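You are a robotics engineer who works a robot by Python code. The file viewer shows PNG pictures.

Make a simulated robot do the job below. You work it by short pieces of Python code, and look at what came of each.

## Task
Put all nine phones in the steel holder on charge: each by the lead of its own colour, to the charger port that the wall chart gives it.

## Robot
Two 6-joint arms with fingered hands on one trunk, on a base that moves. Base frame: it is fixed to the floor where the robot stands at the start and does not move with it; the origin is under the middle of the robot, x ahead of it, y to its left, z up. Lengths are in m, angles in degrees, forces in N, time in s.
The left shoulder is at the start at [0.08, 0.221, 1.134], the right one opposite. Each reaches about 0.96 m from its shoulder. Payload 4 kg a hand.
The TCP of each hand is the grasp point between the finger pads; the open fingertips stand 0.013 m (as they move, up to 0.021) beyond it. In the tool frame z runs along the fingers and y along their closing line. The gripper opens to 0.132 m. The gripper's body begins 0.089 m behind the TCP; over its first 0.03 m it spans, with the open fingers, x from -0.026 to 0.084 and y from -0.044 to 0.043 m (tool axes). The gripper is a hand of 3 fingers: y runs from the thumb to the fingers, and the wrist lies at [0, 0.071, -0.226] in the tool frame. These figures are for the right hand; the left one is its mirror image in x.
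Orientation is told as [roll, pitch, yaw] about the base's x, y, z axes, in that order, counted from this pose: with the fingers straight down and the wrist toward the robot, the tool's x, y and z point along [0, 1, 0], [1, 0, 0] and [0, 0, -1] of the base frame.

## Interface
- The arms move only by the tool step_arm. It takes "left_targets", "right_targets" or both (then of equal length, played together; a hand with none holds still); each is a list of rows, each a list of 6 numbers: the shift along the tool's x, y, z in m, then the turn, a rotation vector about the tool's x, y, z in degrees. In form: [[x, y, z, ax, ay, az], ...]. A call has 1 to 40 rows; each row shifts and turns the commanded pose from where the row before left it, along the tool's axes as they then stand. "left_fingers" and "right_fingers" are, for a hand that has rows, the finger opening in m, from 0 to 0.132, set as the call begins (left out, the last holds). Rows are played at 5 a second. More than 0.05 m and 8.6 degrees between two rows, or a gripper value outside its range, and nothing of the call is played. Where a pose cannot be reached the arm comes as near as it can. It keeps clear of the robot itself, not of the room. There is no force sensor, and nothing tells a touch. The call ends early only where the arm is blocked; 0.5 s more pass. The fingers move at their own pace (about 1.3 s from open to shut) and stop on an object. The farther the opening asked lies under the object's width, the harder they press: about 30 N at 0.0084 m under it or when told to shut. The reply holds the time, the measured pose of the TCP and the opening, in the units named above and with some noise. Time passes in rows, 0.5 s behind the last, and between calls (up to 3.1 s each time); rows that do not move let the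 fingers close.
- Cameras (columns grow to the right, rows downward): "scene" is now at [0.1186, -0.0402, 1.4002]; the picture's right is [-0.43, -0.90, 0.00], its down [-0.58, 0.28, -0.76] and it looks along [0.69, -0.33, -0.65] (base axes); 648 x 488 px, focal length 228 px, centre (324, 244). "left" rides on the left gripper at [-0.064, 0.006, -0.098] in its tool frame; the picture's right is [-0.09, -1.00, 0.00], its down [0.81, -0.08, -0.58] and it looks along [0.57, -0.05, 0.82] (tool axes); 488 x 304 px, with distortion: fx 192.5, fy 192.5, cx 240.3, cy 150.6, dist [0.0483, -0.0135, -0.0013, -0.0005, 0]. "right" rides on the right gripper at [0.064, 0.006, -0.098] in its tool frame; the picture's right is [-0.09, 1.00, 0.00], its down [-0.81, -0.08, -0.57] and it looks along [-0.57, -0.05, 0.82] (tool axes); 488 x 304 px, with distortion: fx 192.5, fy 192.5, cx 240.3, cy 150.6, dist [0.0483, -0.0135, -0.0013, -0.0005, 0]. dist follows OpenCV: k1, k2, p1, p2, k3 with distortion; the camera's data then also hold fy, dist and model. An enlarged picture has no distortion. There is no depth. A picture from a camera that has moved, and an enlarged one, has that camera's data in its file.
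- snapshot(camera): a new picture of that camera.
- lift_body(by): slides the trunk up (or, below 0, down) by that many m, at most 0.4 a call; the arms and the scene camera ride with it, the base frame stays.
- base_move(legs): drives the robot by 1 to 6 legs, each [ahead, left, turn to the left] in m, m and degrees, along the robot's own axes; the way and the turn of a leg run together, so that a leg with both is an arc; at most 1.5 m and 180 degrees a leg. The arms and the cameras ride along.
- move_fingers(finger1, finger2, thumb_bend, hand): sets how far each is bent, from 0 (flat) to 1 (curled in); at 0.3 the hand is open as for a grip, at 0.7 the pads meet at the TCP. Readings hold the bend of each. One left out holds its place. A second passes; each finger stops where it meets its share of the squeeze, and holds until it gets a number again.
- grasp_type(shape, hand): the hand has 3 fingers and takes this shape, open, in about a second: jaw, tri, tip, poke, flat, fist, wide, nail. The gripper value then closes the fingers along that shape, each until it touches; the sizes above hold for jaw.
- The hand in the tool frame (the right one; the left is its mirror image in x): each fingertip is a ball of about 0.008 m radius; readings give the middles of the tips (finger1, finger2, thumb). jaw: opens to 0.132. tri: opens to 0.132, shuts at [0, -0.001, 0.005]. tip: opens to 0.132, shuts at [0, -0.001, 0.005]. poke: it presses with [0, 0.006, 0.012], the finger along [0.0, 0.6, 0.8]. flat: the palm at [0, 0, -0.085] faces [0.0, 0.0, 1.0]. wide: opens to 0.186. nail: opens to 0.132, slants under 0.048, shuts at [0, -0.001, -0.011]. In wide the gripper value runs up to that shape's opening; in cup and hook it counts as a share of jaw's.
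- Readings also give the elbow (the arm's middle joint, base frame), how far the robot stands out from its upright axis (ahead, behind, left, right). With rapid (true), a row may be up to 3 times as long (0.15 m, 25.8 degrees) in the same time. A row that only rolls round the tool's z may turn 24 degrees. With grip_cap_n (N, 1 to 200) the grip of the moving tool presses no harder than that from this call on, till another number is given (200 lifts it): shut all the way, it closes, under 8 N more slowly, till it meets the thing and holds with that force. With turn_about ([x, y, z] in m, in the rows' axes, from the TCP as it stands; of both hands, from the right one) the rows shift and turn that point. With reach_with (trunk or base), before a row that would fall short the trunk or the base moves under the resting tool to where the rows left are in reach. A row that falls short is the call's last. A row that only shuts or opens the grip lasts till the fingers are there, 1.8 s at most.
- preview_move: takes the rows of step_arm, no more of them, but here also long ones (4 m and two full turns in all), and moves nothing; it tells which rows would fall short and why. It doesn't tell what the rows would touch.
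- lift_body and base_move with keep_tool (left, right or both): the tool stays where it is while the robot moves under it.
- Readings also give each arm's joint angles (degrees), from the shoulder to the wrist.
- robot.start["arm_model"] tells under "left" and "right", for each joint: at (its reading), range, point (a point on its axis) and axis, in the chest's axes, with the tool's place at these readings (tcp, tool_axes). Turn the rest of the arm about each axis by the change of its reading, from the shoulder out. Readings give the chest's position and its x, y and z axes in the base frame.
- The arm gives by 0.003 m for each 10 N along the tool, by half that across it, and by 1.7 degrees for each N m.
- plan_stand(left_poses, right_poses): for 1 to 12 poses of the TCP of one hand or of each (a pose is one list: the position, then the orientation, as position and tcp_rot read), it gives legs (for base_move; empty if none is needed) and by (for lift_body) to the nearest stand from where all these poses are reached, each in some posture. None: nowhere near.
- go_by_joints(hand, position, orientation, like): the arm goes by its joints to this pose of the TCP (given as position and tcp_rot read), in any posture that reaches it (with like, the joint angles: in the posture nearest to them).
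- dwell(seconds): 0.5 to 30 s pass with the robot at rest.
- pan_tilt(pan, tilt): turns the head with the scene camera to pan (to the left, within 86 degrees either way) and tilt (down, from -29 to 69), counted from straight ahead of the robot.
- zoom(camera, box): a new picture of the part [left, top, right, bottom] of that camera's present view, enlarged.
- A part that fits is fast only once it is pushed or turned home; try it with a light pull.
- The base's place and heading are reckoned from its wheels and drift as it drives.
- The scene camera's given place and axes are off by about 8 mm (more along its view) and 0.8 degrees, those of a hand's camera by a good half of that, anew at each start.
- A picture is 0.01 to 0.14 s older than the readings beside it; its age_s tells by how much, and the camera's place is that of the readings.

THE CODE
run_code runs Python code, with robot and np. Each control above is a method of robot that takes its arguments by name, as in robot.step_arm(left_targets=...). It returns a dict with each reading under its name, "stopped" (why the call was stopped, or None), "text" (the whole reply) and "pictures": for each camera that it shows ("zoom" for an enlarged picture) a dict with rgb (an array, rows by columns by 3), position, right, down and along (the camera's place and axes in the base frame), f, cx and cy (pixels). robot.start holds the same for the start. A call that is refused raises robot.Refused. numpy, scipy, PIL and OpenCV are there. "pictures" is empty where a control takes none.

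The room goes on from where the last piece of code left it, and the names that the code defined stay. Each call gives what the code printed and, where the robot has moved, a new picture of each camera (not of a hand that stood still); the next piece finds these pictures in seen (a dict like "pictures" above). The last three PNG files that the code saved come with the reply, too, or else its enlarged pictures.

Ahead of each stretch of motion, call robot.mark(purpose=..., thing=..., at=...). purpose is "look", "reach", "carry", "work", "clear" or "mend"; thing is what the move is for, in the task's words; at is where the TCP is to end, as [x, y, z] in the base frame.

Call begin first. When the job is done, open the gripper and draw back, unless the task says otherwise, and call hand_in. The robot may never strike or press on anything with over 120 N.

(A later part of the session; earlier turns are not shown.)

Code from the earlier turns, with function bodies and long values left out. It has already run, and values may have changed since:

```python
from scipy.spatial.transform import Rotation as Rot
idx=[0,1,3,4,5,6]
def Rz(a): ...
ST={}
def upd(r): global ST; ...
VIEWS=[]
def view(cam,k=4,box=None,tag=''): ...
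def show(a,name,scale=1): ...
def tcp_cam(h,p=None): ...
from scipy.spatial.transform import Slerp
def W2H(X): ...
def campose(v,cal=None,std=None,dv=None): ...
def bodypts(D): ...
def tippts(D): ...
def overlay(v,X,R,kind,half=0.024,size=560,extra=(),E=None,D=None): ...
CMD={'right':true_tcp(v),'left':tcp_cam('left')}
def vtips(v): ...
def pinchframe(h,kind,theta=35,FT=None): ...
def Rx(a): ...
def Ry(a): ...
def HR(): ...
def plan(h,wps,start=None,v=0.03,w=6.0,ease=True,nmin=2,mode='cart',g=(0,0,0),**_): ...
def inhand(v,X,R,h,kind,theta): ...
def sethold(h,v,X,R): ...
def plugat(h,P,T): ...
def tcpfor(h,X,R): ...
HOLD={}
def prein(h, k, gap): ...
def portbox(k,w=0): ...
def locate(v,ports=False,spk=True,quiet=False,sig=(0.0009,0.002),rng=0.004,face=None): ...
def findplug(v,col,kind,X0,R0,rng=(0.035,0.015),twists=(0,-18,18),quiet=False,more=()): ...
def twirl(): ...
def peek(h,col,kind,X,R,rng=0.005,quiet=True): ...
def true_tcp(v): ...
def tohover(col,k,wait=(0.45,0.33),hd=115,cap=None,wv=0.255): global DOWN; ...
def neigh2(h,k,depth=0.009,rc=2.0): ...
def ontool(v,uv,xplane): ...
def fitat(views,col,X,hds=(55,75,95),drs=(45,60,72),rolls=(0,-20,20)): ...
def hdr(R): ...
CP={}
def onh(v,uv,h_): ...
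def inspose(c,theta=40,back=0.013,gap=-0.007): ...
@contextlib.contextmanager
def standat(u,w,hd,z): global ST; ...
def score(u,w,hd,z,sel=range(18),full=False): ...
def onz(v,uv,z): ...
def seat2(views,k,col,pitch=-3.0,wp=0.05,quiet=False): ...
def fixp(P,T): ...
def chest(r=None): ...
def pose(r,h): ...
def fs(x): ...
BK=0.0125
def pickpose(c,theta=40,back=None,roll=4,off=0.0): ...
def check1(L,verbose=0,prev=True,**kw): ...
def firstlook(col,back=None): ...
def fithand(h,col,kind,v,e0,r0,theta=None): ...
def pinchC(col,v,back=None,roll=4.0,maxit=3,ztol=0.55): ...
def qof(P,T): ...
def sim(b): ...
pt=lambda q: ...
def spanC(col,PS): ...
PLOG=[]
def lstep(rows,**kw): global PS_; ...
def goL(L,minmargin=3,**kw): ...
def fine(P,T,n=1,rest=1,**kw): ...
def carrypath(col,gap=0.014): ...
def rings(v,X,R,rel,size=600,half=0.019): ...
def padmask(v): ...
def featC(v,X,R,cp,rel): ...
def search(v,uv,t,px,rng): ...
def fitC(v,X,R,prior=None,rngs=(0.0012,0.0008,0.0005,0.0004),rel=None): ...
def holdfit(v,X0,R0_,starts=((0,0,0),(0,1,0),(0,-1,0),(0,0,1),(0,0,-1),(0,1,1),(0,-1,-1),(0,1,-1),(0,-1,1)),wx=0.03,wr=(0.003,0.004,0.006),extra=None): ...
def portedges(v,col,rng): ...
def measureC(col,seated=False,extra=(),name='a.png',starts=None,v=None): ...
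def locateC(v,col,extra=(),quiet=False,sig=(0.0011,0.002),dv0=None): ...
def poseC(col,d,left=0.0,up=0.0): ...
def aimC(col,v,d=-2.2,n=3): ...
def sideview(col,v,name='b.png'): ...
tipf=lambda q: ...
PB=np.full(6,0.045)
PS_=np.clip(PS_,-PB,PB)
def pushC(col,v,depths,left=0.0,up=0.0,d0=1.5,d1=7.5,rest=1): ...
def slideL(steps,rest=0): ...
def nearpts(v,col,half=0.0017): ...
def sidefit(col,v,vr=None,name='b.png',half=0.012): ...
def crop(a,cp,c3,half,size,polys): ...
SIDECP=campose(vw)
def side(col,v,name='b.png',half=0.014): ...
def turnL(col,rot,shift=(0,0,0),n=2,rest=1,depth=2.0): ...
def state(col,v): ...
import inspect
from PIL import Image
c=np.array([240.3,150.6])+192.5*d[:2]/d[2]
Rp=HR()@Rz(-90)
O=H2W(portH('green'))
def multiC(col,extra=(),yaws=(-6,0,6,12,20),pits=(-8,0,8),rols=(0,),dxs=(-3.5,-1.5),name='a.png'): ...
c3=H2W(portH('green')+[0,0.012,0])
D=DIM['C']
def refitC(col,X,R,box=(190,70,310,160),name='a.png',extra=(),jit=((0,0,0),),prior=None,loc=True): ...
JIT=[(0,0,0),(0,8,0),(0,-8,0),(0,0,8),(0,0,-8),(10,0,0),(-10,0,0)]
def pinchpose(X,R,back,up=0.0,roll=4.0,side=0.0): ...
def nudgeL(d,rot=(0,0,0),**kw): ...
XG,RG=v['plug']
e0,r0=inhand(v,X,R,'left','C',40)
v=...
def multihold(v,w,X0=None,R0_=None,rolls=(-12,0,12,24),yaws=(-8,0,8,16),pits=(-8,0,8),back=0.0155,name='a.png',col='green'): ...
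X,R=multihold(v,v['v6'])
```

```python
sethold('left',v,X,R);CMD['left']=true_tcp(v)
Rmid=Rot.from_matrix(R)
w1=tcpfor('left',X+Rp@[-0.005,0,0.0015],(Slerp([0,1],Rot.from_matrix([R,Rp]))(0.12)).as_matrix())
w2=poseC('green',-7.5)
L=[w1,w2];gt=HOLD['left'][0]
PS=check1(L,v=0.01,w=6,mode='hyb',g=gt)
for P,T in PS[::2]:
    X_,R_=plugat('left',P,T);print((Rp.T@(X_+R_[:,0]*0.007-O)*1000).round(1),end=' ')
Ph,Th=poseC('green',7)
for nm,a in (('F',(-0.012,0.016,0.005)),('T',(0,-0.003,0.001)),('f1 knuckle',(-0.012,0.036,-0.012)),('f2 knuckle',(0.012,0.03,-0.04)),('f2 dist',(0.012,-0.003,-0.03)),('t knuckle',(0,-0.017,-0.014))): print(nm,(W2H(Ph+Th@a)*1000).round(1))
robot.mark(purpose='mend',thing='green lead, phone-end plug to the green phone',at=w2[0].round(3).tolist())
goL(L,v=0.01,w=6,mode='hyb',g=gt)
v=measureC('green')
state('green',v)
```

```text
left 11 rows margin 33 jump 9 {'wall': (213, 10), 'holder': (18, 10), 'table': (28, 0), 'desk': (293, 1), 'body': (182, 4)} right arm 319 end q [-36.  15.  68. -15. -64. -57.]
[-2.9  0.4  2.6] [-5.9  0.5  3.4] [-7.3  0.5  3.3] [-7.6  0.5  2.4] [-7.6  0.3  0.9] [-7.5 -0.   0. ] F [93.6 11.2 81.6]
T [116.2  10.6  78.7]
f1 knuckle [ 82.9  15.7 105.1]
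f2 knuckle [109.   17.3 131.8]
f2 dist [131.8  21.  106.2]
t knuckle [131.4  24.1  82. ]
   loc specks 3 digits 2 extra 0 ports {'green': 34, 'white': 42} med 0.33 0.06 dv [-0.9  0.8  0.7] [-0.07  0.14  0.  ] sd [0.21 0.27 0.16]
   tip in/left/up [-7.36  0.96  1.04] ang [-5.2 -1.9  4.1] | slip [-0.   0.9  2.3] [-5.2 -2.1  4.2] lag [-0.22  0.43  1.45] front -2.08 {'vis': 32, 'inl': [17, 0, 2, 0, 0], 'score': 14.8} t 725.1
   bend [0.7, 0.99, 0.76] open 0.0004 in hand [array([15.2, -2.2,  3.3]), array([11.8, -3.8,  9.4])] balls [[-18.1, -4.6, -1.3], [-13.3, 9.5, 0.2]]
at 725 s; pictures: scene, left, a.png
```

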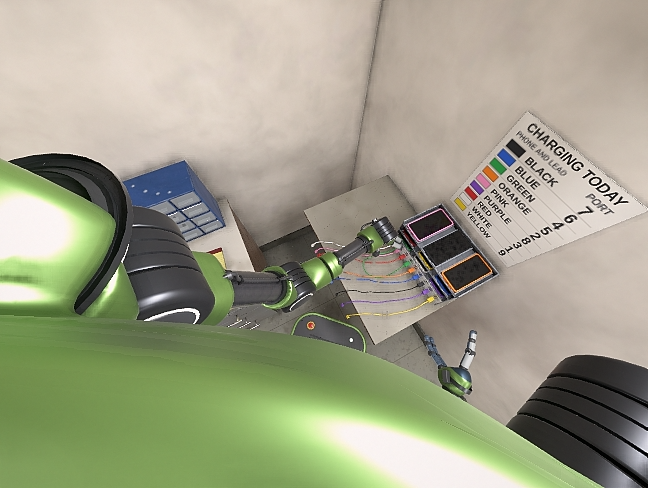

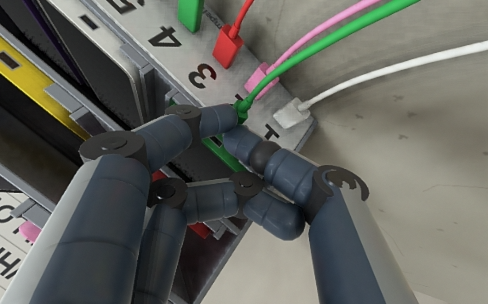

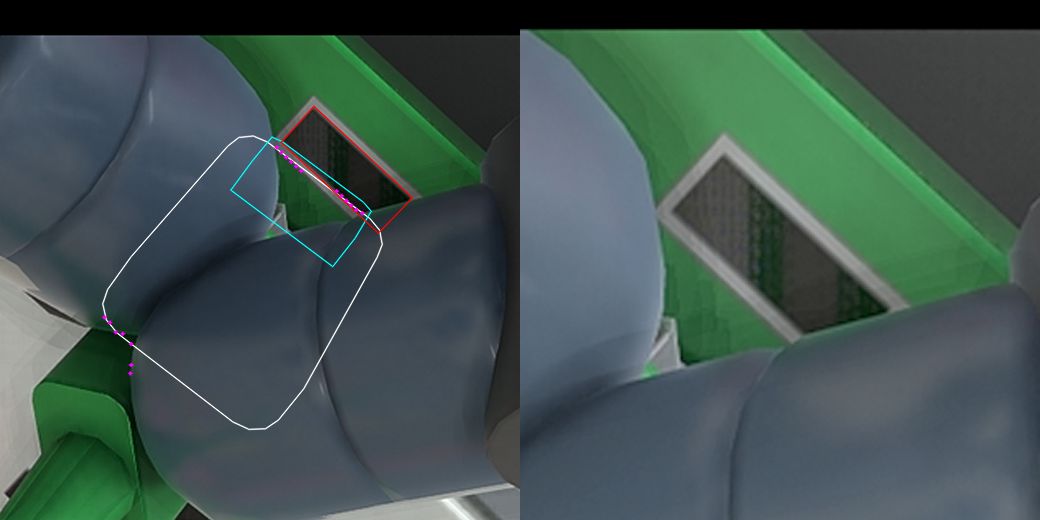

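```python
vw=view('left',6,[200,70,300,150],'wide');vw['dv']=v['dv']
im=vw['rgb'][::-1,::-1];Image.fromarray(im).resize((int(im.shape[1]*1.6),int(im.shape[0]*1.6)),Image.LANCZOS).save('b.png')
a=view('right',6,(c[0]-40,c[1]-25,c[0]+40,c[1]+25),'side')
Image.fromarray(a['rgb']).resize((976,608),Image.LANCZOS).save('c.png')
P,T=true_tcp(v);B,g=pinchframe('left','C',40);F=T@B;m=vtips(v)[[0,2]].mean(0);res=[]
for ro in (60,80,100,120):
  for ya in (-10,0,10):
    for pi in (-25,-10,5):
      for dz in (-0.003,-0.007):
        R=F@Rz(ya)@Ry(pi)@Rx(ro);X=m+R[:,0]*0.012+F[:,2]*dz
        def pr(X,R): return np.full(30,((X-m)@R[:,0]*1000-12)*0.01)
        try: X2,R2,info=fitC(vw,X,R,rngs=(0.003,0.0015,0.0008,0.0005),prior=pr);res.append((info['score'],X2,R2,info,vw['E']))
        except Exception as e: pass
res.sort(key=lambda a:-a[0])
for s,X,R,info,E in res[:4]: print(s,(Rp.T@(X-O)*1000).round(1),Rot.from_matrix(Rp.T@R).as_euler('ZYX',degrees=True).round(1),info,'balls',((vtips(v)-X)@R*1000).round(1)[[0,2]].tolist())
s,X,R,info,E=res[0]
show(np.hstack([overlay(vw,X,R,'C',half=0.02,size=700,E=E,extra=[portbox('green')]),crop(a,SIDECP,c3,0.026,700,[(portbox('green'),(255,0,0)),(X+bodypts(D)@R.T,(255,255,255)),(X+tippts(D)@R.T,(0,255,255))])]),'a.png')
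print(ST['left_fingertips'])
```

```text
68.1 [-18.9  -0.7  -3.8] [  2.5 -14.7  50.7] {'vis': 116, 'inl': [40, 19, 15, 13, 4], 'score': 68.1} balls [[-12.1, 2.4, 7.4], [-7.7, 10.8, -4.1]]
68.0 [-18.9  -0.7  -3.8] [  2.5 -14.8  50.7] {'vis': 116, 'inl': [40, 19, 15, 13, 5], 'score': 68.0} balls [[-12.1, 2.4, 7.4], [-7.7, 10.8, -4.1]]
67.8 [-18.9  -0.7  -3.8] [  2.6 -14.7  50.6] {'vis': 116, 'inl': [40, 19, 15, 13, 4], 'score': 67.8} balls [[-12.1, 2.4, 7.4], [-7.7, 10.8, -4.1]]
67.7 [-18.9  -0.7  -3.7] [  2.5 -14.9  50.7] {'vis': 116, 'inl': [40, 18, 15, 13, 4], 'score': 67.7} balls [[-12.0, 2.3, 7.4], [-7.7, 10.8, -4.2]]
[[-0.0119, 0.0098, 0.0029], [0.0119, -0.0212, -0.0431], [-0.0009, -0.0001, 0.0008]]
at 725 s; pictures: b.png, c.png, a.png
```

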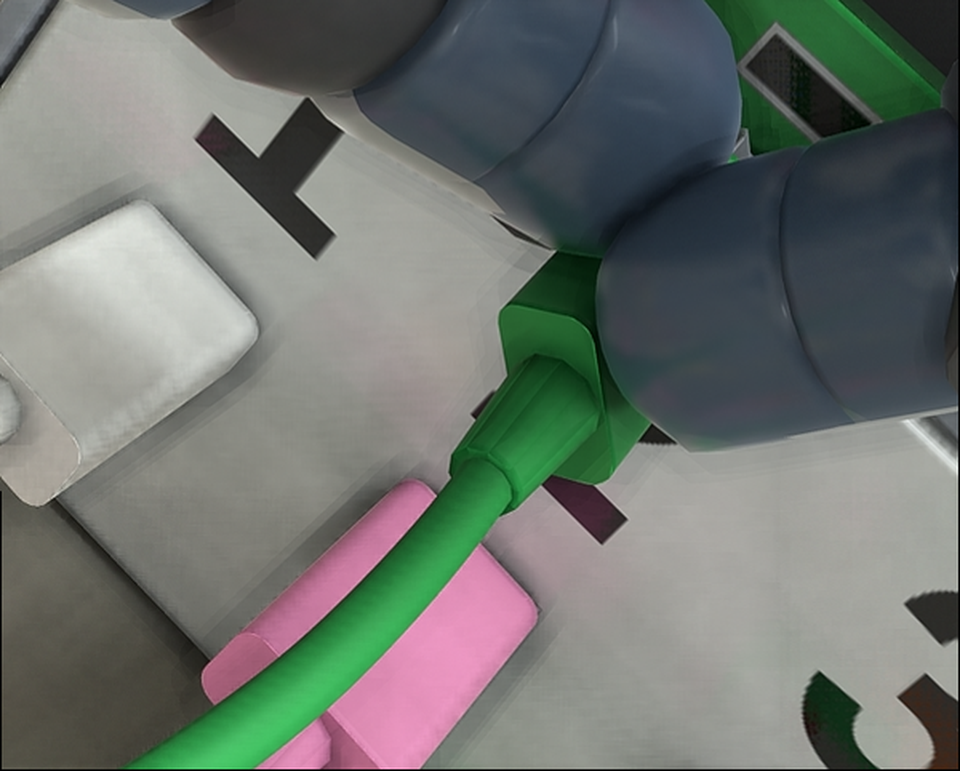

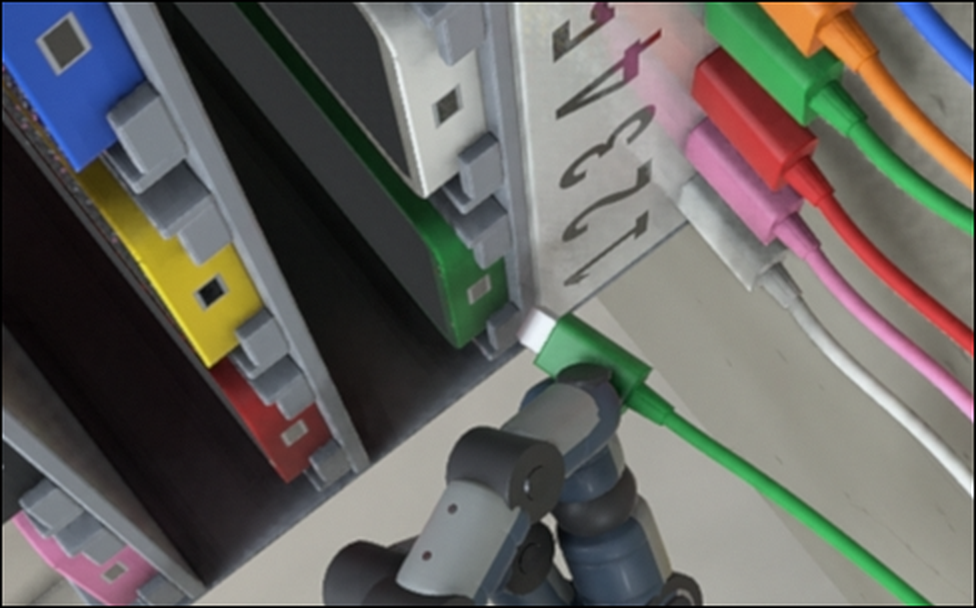

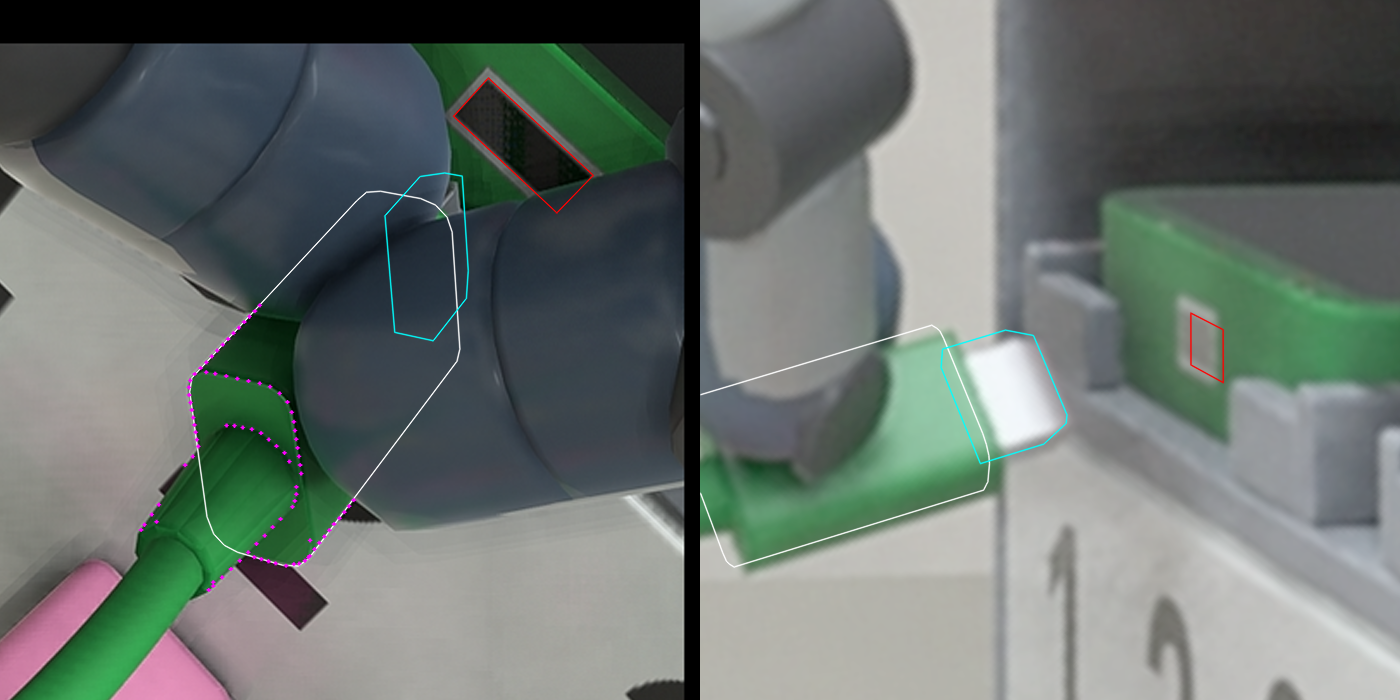

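```python
print(CP['green'][0],W2H(CP['green'][0]).round(3),(HR().T@CP['green'][1]).round(2))
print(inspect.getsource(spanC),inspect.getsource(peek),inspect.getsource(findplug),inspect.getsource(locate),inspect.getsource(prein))
def nominalhold(back=None):
    B,g=pinchframe('left','C',40);HOLD['left']=(g+B[:,0]*(back or BK),B)
nominalhold()
CMD['left']=true_tcp(v);cur=CMD['left']
pk=pickpose('green');CMD['left']=pk;Lf=carrypath('green');CMD['left']=cur
end=(pk[0]+HR()@[0,0.002,0.010],pk[1])
L=[Lf[3],Lf[2],Lf[1],Lf[0],end]
PS=check1(L,v=0.03,w=7,mode='hyb',verbose=3)
```

```text
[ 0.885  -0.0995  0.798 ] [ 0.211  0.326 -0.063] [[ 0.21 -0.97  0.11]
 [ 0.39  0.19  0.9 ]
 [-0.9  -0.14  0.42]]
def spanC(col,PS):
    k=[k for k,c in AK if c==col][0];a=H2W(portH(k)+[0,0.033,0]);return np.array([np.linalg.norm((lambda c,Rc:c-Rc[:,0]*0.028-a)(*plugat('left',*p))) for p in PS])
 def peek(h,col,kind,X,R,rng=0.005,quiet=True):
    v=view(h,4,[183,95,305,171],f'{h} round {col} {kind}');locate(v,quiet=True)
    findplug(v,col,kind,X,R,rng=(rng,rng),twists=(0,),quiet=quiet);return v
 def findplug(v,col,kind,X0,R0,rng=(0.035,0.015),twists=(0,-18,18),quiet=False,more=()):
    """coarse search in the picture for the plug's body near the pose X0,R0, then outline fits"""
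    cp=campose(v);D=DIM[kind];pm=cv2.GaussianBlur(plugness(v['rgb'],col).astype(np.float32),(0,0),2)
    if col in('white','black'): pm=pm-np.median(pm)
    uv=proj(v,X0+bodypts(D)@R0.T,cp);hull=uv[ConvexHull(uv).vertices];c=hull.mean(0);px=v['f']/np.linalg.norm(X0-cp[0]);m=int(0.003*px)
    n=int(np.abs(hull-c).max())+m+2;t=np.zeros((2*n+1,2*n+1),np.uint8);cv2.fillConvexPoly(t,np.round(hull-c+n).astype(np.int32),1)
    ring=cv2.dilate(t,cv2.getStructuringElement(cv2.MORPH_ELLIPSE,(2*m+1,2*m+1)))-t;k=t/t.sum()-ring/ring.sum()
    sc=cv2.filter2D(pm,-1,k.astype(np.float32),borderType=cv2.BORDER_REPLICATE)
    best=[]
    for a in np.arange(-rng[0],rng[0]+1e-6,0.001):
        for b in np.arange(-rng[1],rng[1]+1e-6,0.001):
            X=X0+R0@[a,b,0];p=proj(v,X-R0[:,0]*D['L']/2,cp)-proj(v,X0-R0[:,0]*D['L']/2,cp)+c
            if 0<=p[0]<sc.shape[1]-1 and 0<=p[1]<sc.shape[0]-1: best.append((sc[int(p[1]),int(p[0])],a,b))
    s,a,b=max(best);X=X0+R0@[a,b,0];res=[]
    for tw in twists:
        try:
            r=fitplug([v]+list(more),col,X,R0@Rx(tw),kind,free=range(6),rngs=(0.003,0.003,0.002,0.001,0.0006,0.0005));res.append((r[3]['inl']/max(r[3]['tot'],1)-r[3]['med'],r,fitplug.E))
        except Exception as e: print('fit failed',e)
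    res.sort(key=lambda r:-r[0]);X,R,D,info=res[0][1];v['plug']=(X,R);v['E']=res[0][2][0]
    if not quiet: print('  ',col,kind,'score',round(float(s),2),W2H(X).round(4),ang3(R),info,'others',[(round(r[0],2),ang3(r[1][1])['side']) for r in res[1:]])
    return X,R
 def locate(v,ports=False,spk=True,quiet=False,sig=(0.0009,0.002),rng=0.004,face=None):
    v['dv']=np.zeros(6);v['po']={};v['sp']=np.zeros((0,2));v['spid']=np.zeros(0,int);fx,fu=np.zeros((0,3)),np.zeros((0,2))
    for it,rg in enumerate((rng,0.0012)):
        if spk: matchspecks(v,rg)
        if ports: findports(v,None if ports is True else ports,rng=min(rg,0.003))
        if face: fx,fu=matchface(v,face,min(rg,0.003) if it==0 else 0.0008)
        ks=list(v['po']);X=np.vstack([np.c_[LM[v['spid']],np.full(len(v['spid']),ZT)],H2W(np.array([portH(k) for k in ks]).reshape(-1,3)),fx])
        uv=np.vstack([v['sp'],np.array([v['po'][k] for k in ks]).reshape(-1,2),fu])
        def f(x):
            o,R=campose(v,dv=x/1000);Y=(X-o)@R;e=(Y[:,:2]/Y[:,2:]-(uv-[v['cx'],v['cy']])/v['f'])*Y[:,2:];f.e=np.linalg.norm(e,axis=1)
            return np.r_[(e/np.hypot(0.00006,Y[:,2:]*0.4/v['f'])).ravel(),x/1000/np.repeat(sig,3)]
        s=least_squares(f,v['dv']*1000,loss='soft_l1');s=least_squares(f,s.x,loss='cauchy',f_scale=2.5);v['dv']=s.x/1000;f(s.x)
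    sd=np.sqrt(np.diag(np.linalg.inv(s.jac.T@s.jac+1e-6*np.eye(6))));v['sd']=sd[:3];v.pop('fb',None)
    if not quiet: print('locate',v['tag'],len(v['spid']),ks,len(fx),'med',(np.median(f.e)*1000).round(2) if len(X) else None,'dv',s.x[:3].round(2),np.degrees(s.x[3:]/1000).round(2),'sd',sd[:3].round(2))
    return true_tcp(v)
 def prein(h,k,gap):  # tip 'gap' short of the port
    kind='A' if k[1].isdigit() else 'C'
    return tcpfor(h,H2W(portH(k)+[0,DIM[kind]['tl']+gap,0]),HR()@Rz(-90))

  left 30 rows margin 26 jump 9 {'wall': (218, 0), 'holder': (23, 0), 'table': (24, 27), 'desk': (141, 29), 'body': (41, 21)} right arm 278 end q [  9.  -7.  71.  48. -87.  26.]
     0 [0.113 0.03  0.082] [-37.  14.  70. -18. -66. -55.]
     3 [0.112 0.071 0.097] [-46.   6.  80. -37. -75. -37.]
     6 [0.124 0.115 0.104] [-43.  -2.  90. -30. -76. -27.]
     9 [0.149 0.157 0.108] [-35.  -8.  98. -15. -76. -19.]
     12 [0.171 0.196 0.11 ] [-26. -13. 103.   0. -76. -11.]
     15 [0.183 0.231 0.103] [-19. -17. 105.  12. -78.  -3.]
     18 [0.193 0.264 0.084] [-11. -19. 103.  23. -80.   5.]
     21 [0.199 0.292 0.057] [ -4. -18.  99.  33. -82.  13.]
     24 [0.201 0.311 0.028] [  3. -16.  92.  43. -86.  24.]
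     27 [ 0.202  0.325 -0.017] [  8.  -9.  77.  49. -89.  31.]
at 725 s; pictures: scene
```

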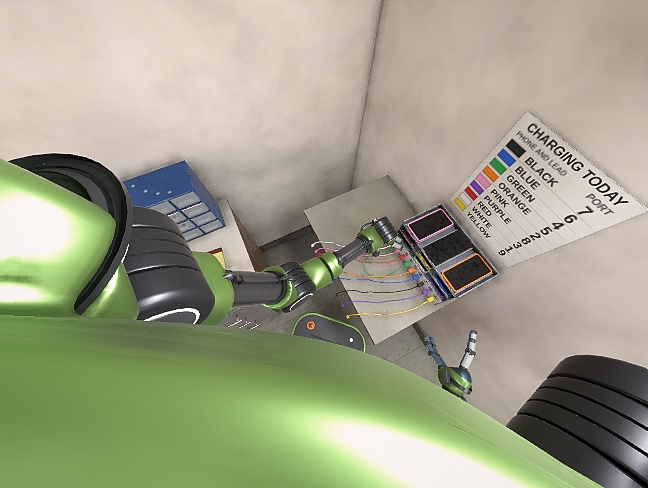

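```python
robot.mark(purpose='mend',thing='green lead, phone-end plug back to the table edge for a fresh pinch',at=end[0].round(3).tolist())
rows,mg,qs=plan('left',L,start=CMD['left'],v=0.03,w=7,mode='hyb')
lstep(rows,grip_cap_n=24)
print(ST['t'],ST['left_bend'],ST['left_gripper_width'])
vw=view('left',4,[150,40,350,170],'wide');im=vw['rgb'][::-1,::-1];Image.fromarray(im).save('a.png')
sv=view('scene',6,(300,215,450,320));Image.fromarray(sv['rgb']).save('c.png')
```

```text
731.7 [0.7, 0.99, 0.76] 0.0003
at 732 s; pictures: scene, left, a.png, c.png
```

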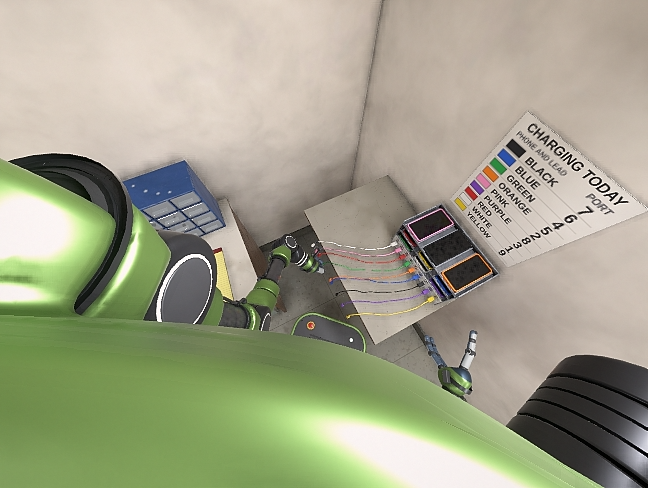

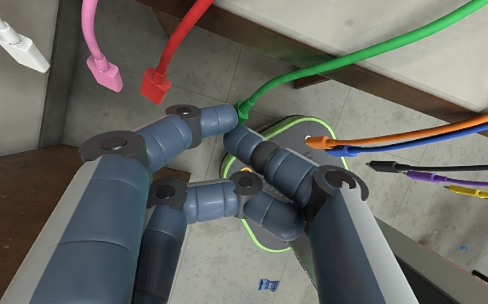

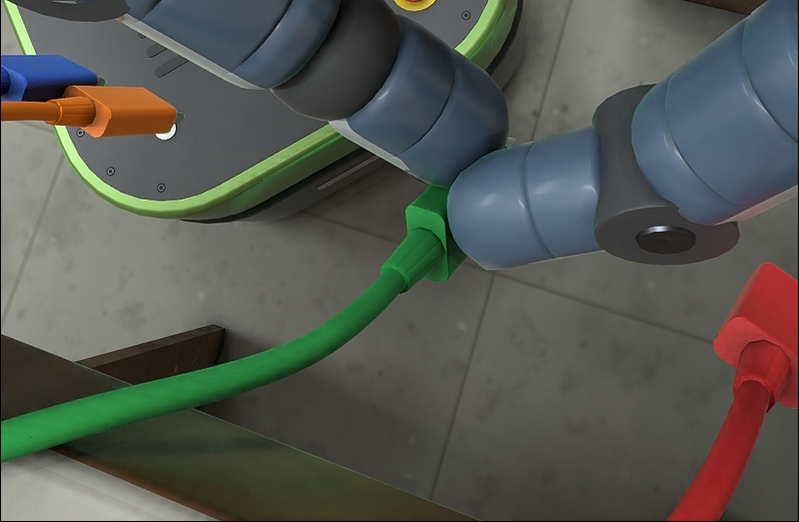

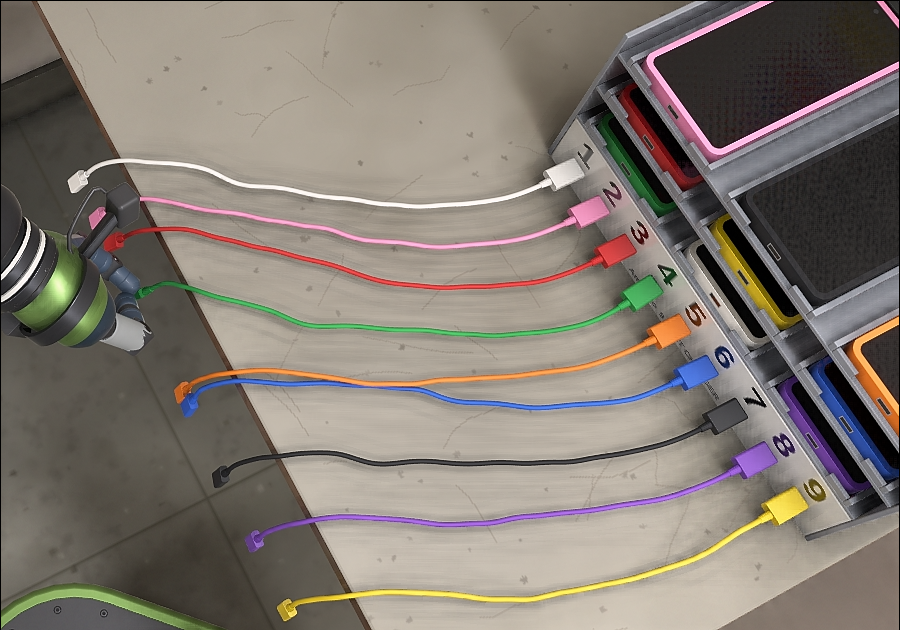

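```python
upd(robot.move_fingers(finger1=0.61,thumb_bend=0.61,hand='left'))
print(ST['left_bend'],ST['left_fingertips'],ST['t'])
vw=view('left',4,[150,40,350,190],'wide');im=vw['rgb'][::-1,::-1];Image.fromarray(im).save('b.png')
def hangfit(v,col,X0,R0_,rng=(0.012,0.012),twists=(0,-20,20),name='a.png'):
    findplug(v,col,'C',X0,R0_,rng=rng,twists=twists,quiet=True);X,R=v['plug'];res=[]
    for j in JIT:
        try: X2,R2,info=fitC(v,X,R@Rot.from_rotvec(np.radians(j)*0.6).as_matrix(),rngs=(0.002,0.0012,0.0008,0.0005));res.append((info['score'],X2,R2,info,v['E']))
        except Exception as e: pass
    s,X,R,info,E=max(res,key=lambda a:a[0]);v['plug']=(X,R);v['E']=E
    print('  ',col,W2H(X).round(4),'in hand',[z.round(1) for z in inhand(v,X,R,'left','C',40)],info)
    if name: show(overlay(v,X,R,'C',half=0.022,size=600,E=E),name)
    return X,R
v=view('left',6,[190,85,295,165],'L round green');locate(v,quiet=True)
hangfit(v,'green',*CP['green'])
```

```text
[0.61, 1.0, 0.61] [[-0.0118, 0.0241, 0.0046], [0.0118, -0.021, -0.0442], [-0.0005, -0.0245, 0.0046]] 732.6
   green [ 0.2039  0.3194 -0.0641] in hand [array([ 15.7,   3.6, -14.8]), array([23.1,  4.9, -3.8])] {'vis': 181, 'inl': [100, 12, 18, 17, 11], 'score': 123.3}
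at 733 s; pictures: scene, left, b.png, a.png
```

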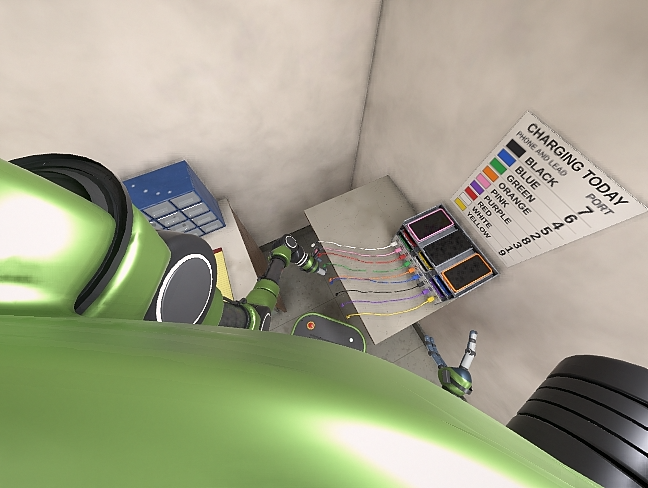

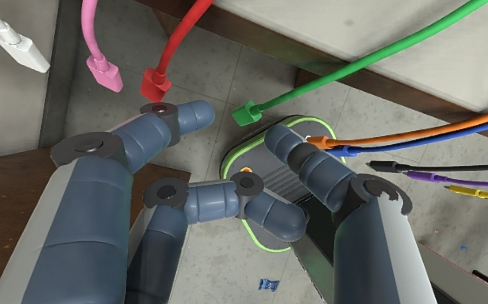

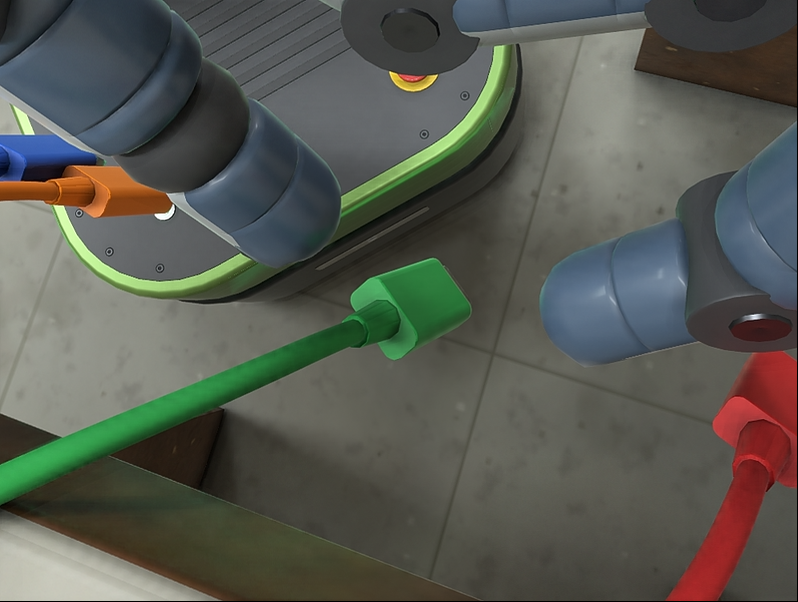

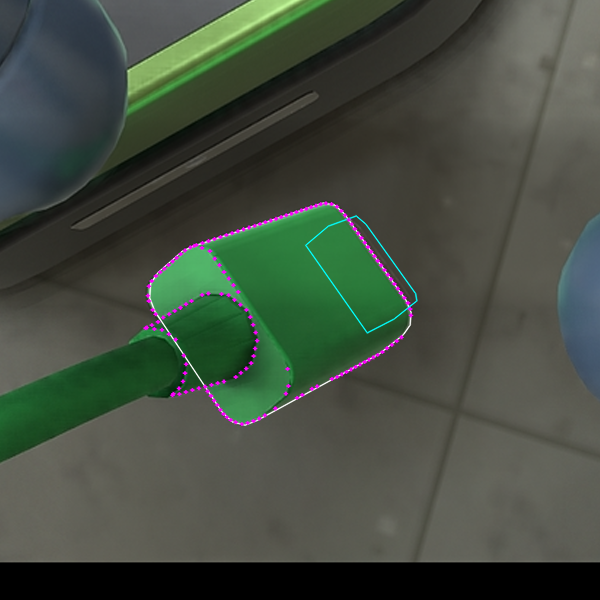

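```python
BK=0.0145
CP['green']=v['plug'];CMD['left']=true_tcp(v)
L=[pickpose('green')];B,g=pinchframe('left','C',40)
PS=check1(L,v=0.008,w=6,mode='hyb',g=g)
robot.mark(purpose='mend',thing='green lead, phone-end plug, fresh pinch',at=L[0][0].round(3).tolist())
rows,mg,qs=plan('left',L,start=CMD['left'],v=0.008,w=6,mode='hyb',g=g);lstep(rows,grip_cap_n=27)
def offsC(col,X,R,back=None,name='a.png',rng=0.005):
    v=view('left',6,[195,92,290,160],f'L round {col}');locate(v,quiet=True)
    hangfit(v,col,X,R,rng=(rng,rng),twists=(0,),name=name);B,g=pinchframe('left','C',40);d=B.T@[0,1,0];s=d[2]/d[1]
    e,r=inhand(v,*v['plug'],'left','C',40);e=e-[(back or BK)*1000,0,0];v['e'],v['r'],v['ez'],v['s']=e,r,e[2]-s*e[1],s
    print('   t',ST['t'],'off',e.round(2),'z to line',round(v['ez'],2),r.round(1),'balls',((vtips(v)-v['plug'][0])@v['plug'][1]*1000).round(1)[[0,2]].tolist());return v
v=offsC('green',*CP['green'])
for i in range(284,292): 
    w=VIEWS[i];print(i,w['tag'],w['st']['t'],w.get('e'),w.get('ez'),w.get('r'),w.get('pre'))
```

```text
left 7 rows margin 12 jump 6 {'wall': (472, 6), 'holder': (285, 6), 'table': (9, 6), 'desk': (138, 0), 'body': (116, 0)} right arm 384 end q [   8.   10.   46.   38. -103.    8.]
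   green [ 0.2037  0.3166 -0.0639] in hand [array([13.3,  0.7, -1.6]), array([-9. ,  0.9, -0.6])] {'vis': 176, 'inl': [101, 18, 14, 17, 10], 'score': 127.0}
   t 735.0 off [-1.24  0.65 -1.57] z to line -1.33 [-9.   0.9 -0.6] balls [[-8.3, -22.7, 0.8], [-19.4, 25.9, -0.6]]
284 L all C 687.8 None None None None
285 L round green 690.0 None None None None
286 left round green C 690.0 [-4.1167 -0.0675 -2.638 ] -2.662230387792298 [-2.5049  1.3092  0.3458] None
287 left round green C 690.9 [-4.1018 -0.08   -2.4385] -2.4672474666427027 [-2.425   1.3639  0.3277] None
288 left round green C 692.4 [-0.7914  0.8906  0.9099] 1.2302799403743365 [-2.3057  1.3542  0.3645] None
289 left round green C 692.8 [-0.3251  1.3303  0.4598] 0.9383647317020181 [-2.3719  1.4354  0.4457] None
290 left round green C 693.4 [ 0.0916  0.961  -1.3734] -1.0276630506535305 [-2.2849  1.3378  0.3684] None
291 left pinch green C 694.5 None None None (array([12.5916,  0.961 , -1.3734]), array([-2.2849,  1.3378,  0.3684]))
at 735 s; pictures: scene, left, a.png
```

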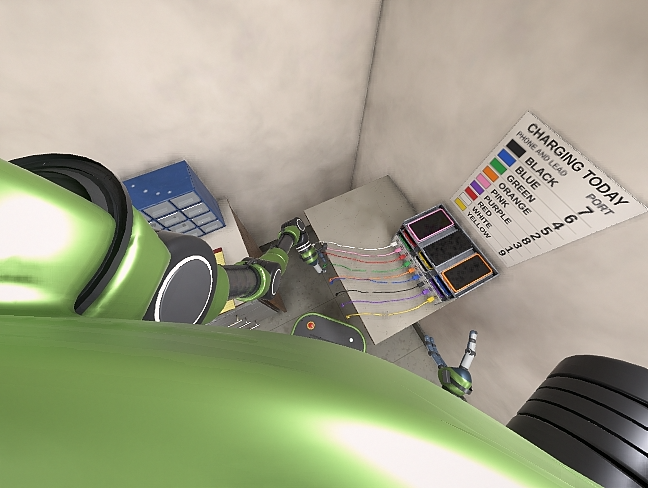

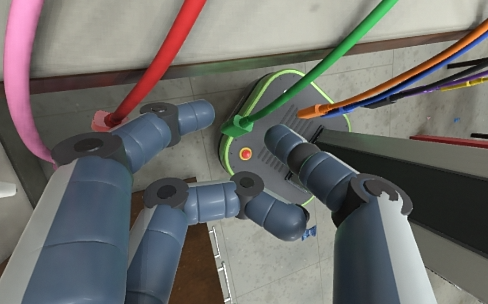

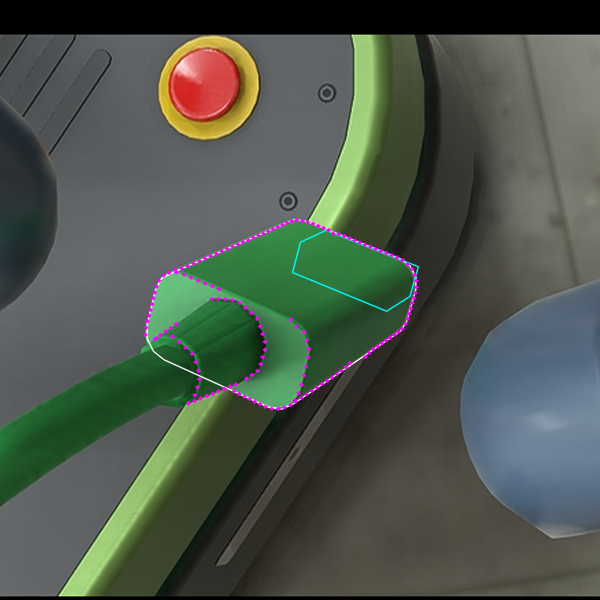

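```python
v=offsC('green',*v['plug'])
w=VIEWS[290];X_,R_=w['plug'];X2,R2,info=fitC(w,X_,R_,rngs=(0.002,0.0012,0.0008,0.0005));print('first pinch, new estimator',[z.round(2) for z in inhand(w,X2,R2,'left','C',40)],info)
w=VIEWS[291];X_,R_=w['plug'];X2,R2,info=fitC(w,X_,R_,rngs=(0.002,0.0012,0.0008,0.0005));print('after closing',[z.round(2) for z in inhand(w,X2,R2,'left','C',40)],info,((vtips(w)-X2)@R2*1000).round(1)[[0,2]].tolist())
w=VIEWS[297];print('at port',[z.round(2) for z in inhand(w,*w['plug'],'left','C',40)])
```

```text
green [ 0.2037  0.3166 -0.0639] in hand [array([13.3,  0.7, -1.6]), array([-9. ,  0.9, -0.6])] {'vis': 176, 'inl': [101, 20, 14, 17, 10], 'score': 127.5}
   t 735.0 off [-1.24  0.65 -1.57] z to line -1.33 [-9.   0.9 -0.6] balls [[-8.3, -22.7, 0.8], [-19.4, 25.9, -0.6]]
first pinch, new estimator [array([12.87,  1.07, -1.44]), array([-2.45,  1.18,  0.49])] {'vis': 177, 'inl': [100, 23, 16, 14, 9], 'score': 125.1}
after closing [array([14.96, -2.66, -0.71]), array([ 2.98,  0.08, -2.61])] {'vis': 116, 'inl': [43, 7, 17, 16, 9], 'score': 66.8} [[-15.0, -10.2, 0.7], [-14.0, 11.7, 1.0]]
at port [array([13.74, -2.94,  0.11]), array([ 1.57, -0.43, -2.29])]
at 735 s; pictures: a.png
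```

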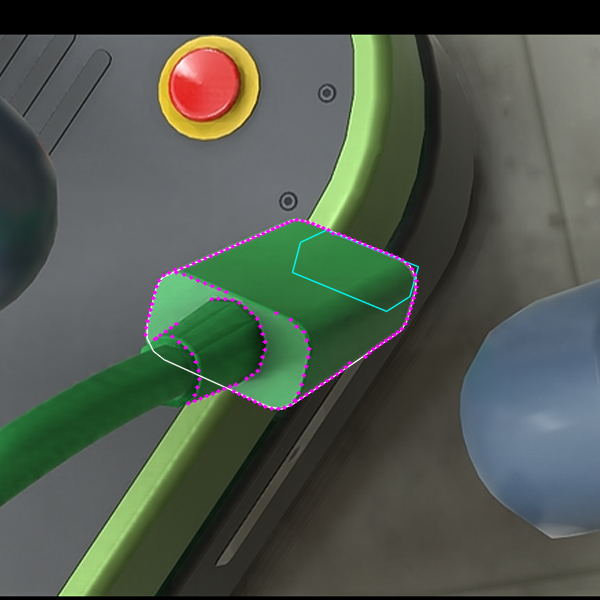

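```python
BK=0.0135;Z0=-0.55
def pinchC(col,v,maxit=3,ztol=0.5,roll=3.0):
    for it in range(maxit+1):
        X,R=v['plug'];e=v['e'];ez=v['ez']-Z0;r=v['r']+[roll,0,0]
        if (abs(e[0])<1.3 and abs(e[1])<2.0 and abs(ez)<ztol and abs(r[0])<3.0 and abs(r[2])<3 and abs(r[1])<4): break
        assert it<maxit,'not centred'
        m=np.where(np.abs(e)>(0.9,1.2,0),e*0.9,0);m[2]=0.95*ez+v['s']*m[1]
        CMD['left']=true_tcp(v);nudgeL(m,np.where(np.abs(r)>2,r,0))
        v=offsC(col,X,R)
    e0,r0=inhand(v,X,R,'left','C',40)
    upd(robot.move_fingers(finger1=0.76,thumb_bend=0.76,hand='left'))
    print('closed',ST['left_bend'],ST['left_gripper_width'],np.array(ST['left_fingertips'])[[0,2]].tolist(),'t',ST['t'])
    return heldfit(col)
def heldfit(col,name='a.png'):
    v=view('left',6,[197,103,278,154],f'left pinch {col}');locate(v,quiet=True)
    P,T=true_tcp(v);B,g=pinchframe('left','C',40);F=T@B;m=vtips(v)[[0,2]].mean(0);res=[]
    for ro,ya,pi in ((2,-2,0),(9,0,0),(-5,-2,0),(2,4,0),(2,-7,0),(2,-2,6),(2,-2,-6),(16,4,0)):
        R=F@Rz(ya)@Ry(pi)@Rx(ro);X=m+R[:,0]*(BK+0.001)
        pr=lambda X,R:np.full(30,((X-m)@R[:,0]-BK-0.001)*1000*0.012)
        try: X2,R2,info=fitC(v,X,R,rngs=(0.002,0.0012,0.0008,0.0005),prior=pr);res.append((info['score'],X2,R2,info,v['E']))
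        except Exception as e: pass
    s,X,R,info,E=max(res,key=lambda a:a[0]);v['plug']=(X,R);v['E']=E;v['balls']=((vtips(v)-X)@R*1000)[[0,2]];sethold('left',v,X,R)
    print('   held',[z.round(1) for z in inhand(v,X,R,'left','C',40)],'balls',v['balls'].round(1).tolist(),info)
    if name: show(overlay(v,X,R,'C',half=0.016,size=520,E=E),name)
    return v
v['e'][0]+=1.0
vP=pinchC('green',v)
```

```text
green [ 0.2022  0.319  -0.0636] in hand [array([14.1,  0.5, -0. ]), array([-1.9,  0.9, -0.1])] {'vis': 176, 'inl': [100, 24, 16, 15, 10], 'score': 127.9}
   t 735.9 off [ 0.56  0.48 -0.03] z to line 0.14 [-1.9  0.9 -0.1] balls [[-9.3, -22.1, 2.1], [-19.9, 26.0, -5.4]]
   green [ 0.2032  0.3178 -0.0647] in hand [array([13.2, -0.1, -0.7]), array([-1.8,  0.9, -0.1])] {'vis': 179, 'inl': [95, 25, 15, 14, 11], 'score': 126.9}
   t 736.5 off [-0.32 -0.1  -0.72] z to line -0.76 [-1.8  0.9 -0.1] balls [[-8.4, -21.6, 2.8], [-19.0, 26.6, -4.7]]
closed [0.67, 1.0, 0.72] 0.0078 [[-0.012, 0.015, 0.0046], [0.0002, -0.005, 0.0028]] t 737.6
   held [array([15.2, -3.2,  1.2]), array([ 5.2, -0.7, -1.7])] balls [[-13.7, -10.9, -0.0], [-14.9, 12.5, -0.2]] {'vis': 113, 'inl': [44, 9, 16, 16, 8], 'score': 68.9}
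at 738 s; pictures: scene, left, a.png
```

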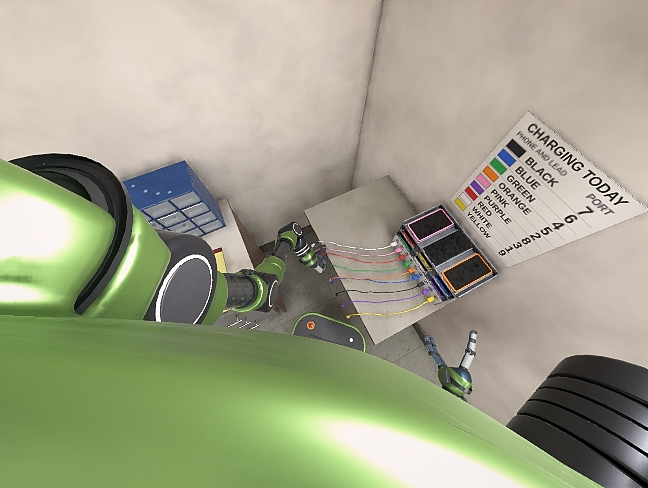

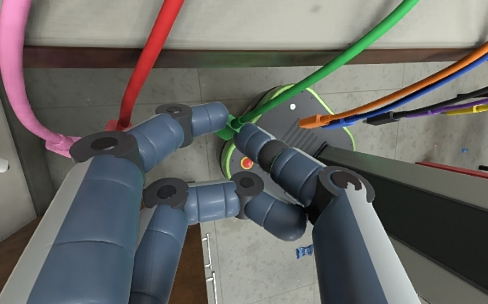

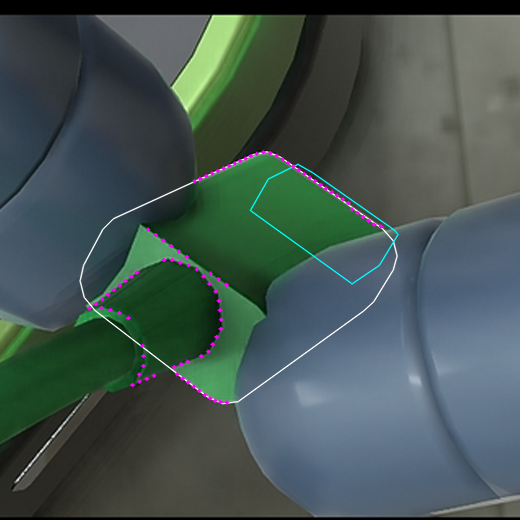

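```python
CMD['left']=true_tcp(vP);L=carrypath('green',gap=0.010)
PS=check1(L,v=0.03,w=7,mode='hyb');print(spanC('green',PS).max())
robot.mark(purpose='carry',thing='green lead, phone-end plug to the green phone',at=L[-1][0].round(3).tolist())
goL(L,v=0.03,w=7,mode='hyb')
v=measureC('green');state('green',v)
```

```text
left 28 rows margin 10 jump 9 {'wall': (214, 27), 'holder': (19, 27), 'table': (9, 1), 'desk': (150, 0), 'body': (61, 10)} right arm 289 end q [-43.  14.  69. -31. -70. -41.]
0.32831201965581674
   loc specks 4 digits 3 extra 0 ports {'green': 27, 'white': 40} med 0.36 0.04 dv [-0.9  0.6  1.6] [0.   0.1  0.01] sd [0.17 0.23 0.15]
   tip in/left/up [-9.27  1.82  1.2 ] ang [-1.  -0.2  0.7] | slip [-0.1  0.1  0.2] [-1.1 -0.7  0.4] lag [-0.86 -1.53 -1.08] front -2.64 {'vis': 109, 'inl': [42, 12, 12, 16, 9], 'score': 63.9} t 743.7
   bend [0.67, 1.0, 0.72] open 0.0077 in hand [array([15.1, -3.1,  1.4]), array([ 4.1, -1.4, -1.3])] balls [[-13.6, -11.0, -0.3], [-14.6, 12.5, -0.0]]
at 744 s; pictures: scene, left, a.png
```

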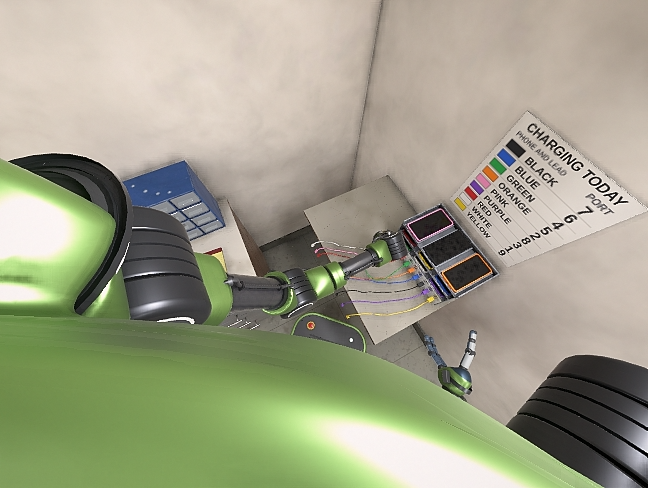

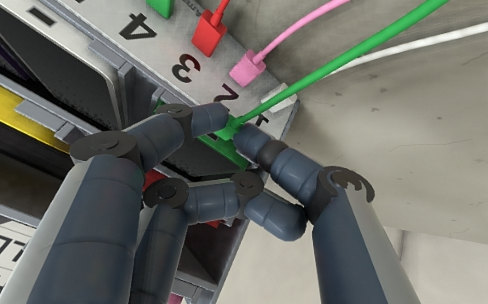

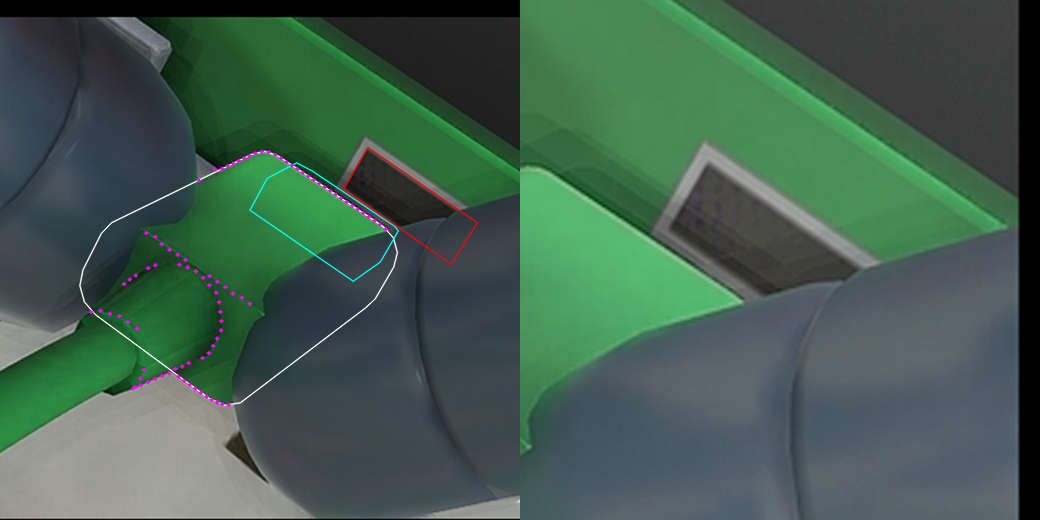

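```python
v=measureC('green',name=None)
print(np.array(ST['left_joint angles'])[idx],qof(*CMD['left']).round(2),qof(*true_tcp(v)).round(2),PS_,PB)
for p in PLOG[-8:]: print(p['n'],'dq',p['dq'].round(2),'dr',p['dr'].round(2),'s0',p['s0'].round(2),'s1',p['s1'].round(2))
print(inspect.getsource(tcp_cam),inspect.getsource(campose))
```

```text
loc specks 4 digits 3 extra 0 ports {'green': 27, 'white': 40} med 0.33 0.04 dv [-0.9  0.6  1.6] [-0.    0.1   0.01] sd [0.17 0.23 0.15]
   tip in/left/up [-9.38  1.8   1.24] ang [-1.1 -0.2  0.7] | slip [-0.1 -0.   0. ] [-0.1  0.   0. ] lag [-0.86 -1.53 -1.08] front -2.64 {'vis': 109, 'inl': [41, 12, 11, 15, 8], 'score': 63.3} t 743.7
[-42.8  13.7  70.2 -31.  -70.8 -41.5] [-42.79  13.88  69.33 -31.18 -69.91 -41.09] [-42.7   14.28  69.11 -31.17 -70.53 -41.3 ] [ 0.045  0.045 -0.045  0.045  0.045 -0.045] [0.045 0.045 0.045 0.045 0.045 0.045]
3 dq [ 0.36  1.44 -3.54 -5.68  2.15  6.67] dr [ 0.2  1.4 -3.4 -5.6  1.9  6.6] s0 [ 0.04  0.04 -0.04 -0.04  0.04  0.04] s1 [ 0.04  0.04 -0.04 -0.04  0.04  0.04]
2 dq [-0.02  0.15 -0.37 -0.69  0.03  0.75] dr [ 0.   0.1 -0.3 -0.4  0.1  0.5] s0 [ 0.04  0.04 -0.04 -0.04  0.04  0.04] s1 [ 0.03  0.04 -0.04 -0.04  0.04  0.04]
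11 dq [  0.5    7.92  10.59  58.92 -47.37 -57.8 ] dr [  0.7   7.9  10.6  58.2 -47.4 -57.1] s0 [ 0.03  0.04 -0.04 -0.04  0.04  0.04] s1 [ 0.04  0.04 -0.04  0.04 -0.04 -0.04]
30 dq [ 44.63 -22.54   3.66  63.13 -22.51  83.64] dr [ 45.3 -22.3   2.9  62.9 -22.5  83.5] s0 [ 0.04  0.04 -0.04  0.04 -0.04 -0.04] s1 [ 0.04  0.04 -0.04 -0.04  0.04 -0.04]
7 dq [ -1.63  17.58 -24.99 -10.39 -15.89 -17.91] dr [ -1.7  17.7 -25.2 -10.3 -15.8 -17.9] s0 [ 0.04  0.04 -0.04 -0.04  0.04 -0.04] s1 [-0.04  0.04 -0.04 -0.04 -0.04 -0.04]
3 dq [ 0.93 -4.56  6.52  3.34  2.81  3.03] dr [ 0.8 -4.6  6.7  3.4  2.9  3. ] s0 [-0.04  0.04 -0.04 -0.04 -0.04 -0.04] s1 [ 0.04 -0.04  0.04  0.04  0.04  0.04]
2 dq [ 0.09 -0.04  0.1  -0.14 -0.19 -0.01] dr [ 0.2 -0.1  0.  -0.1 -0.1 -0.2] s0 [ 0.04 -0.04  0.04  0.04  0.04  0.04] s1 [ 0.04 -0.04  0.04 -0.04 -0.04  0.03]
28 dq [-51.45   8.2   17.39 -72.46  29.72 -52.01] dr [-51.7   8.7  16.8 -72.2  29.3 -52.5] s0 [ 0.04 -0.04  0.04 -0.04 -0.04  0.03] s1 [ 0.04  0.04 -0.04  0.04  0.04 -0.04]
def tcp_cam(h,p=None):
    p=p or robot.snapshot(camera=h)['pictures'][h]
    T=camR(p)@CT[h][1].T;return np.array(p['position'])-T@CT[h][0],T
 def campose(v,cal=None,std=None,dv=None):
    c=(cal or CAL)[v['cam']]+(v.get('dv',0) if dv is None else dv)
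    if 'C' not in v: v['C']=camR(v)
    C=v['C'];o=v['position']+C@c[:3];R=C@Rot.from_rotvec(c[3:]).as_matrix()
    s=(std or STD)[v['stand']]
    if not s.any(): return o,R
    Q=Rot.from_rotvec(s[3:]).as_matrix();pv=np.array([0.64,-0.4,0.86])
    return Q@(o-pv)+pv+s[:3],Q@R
at 744 s; pictures: 3389_zoom.png, 3390_zoom.png, 3391_zoom.png
```

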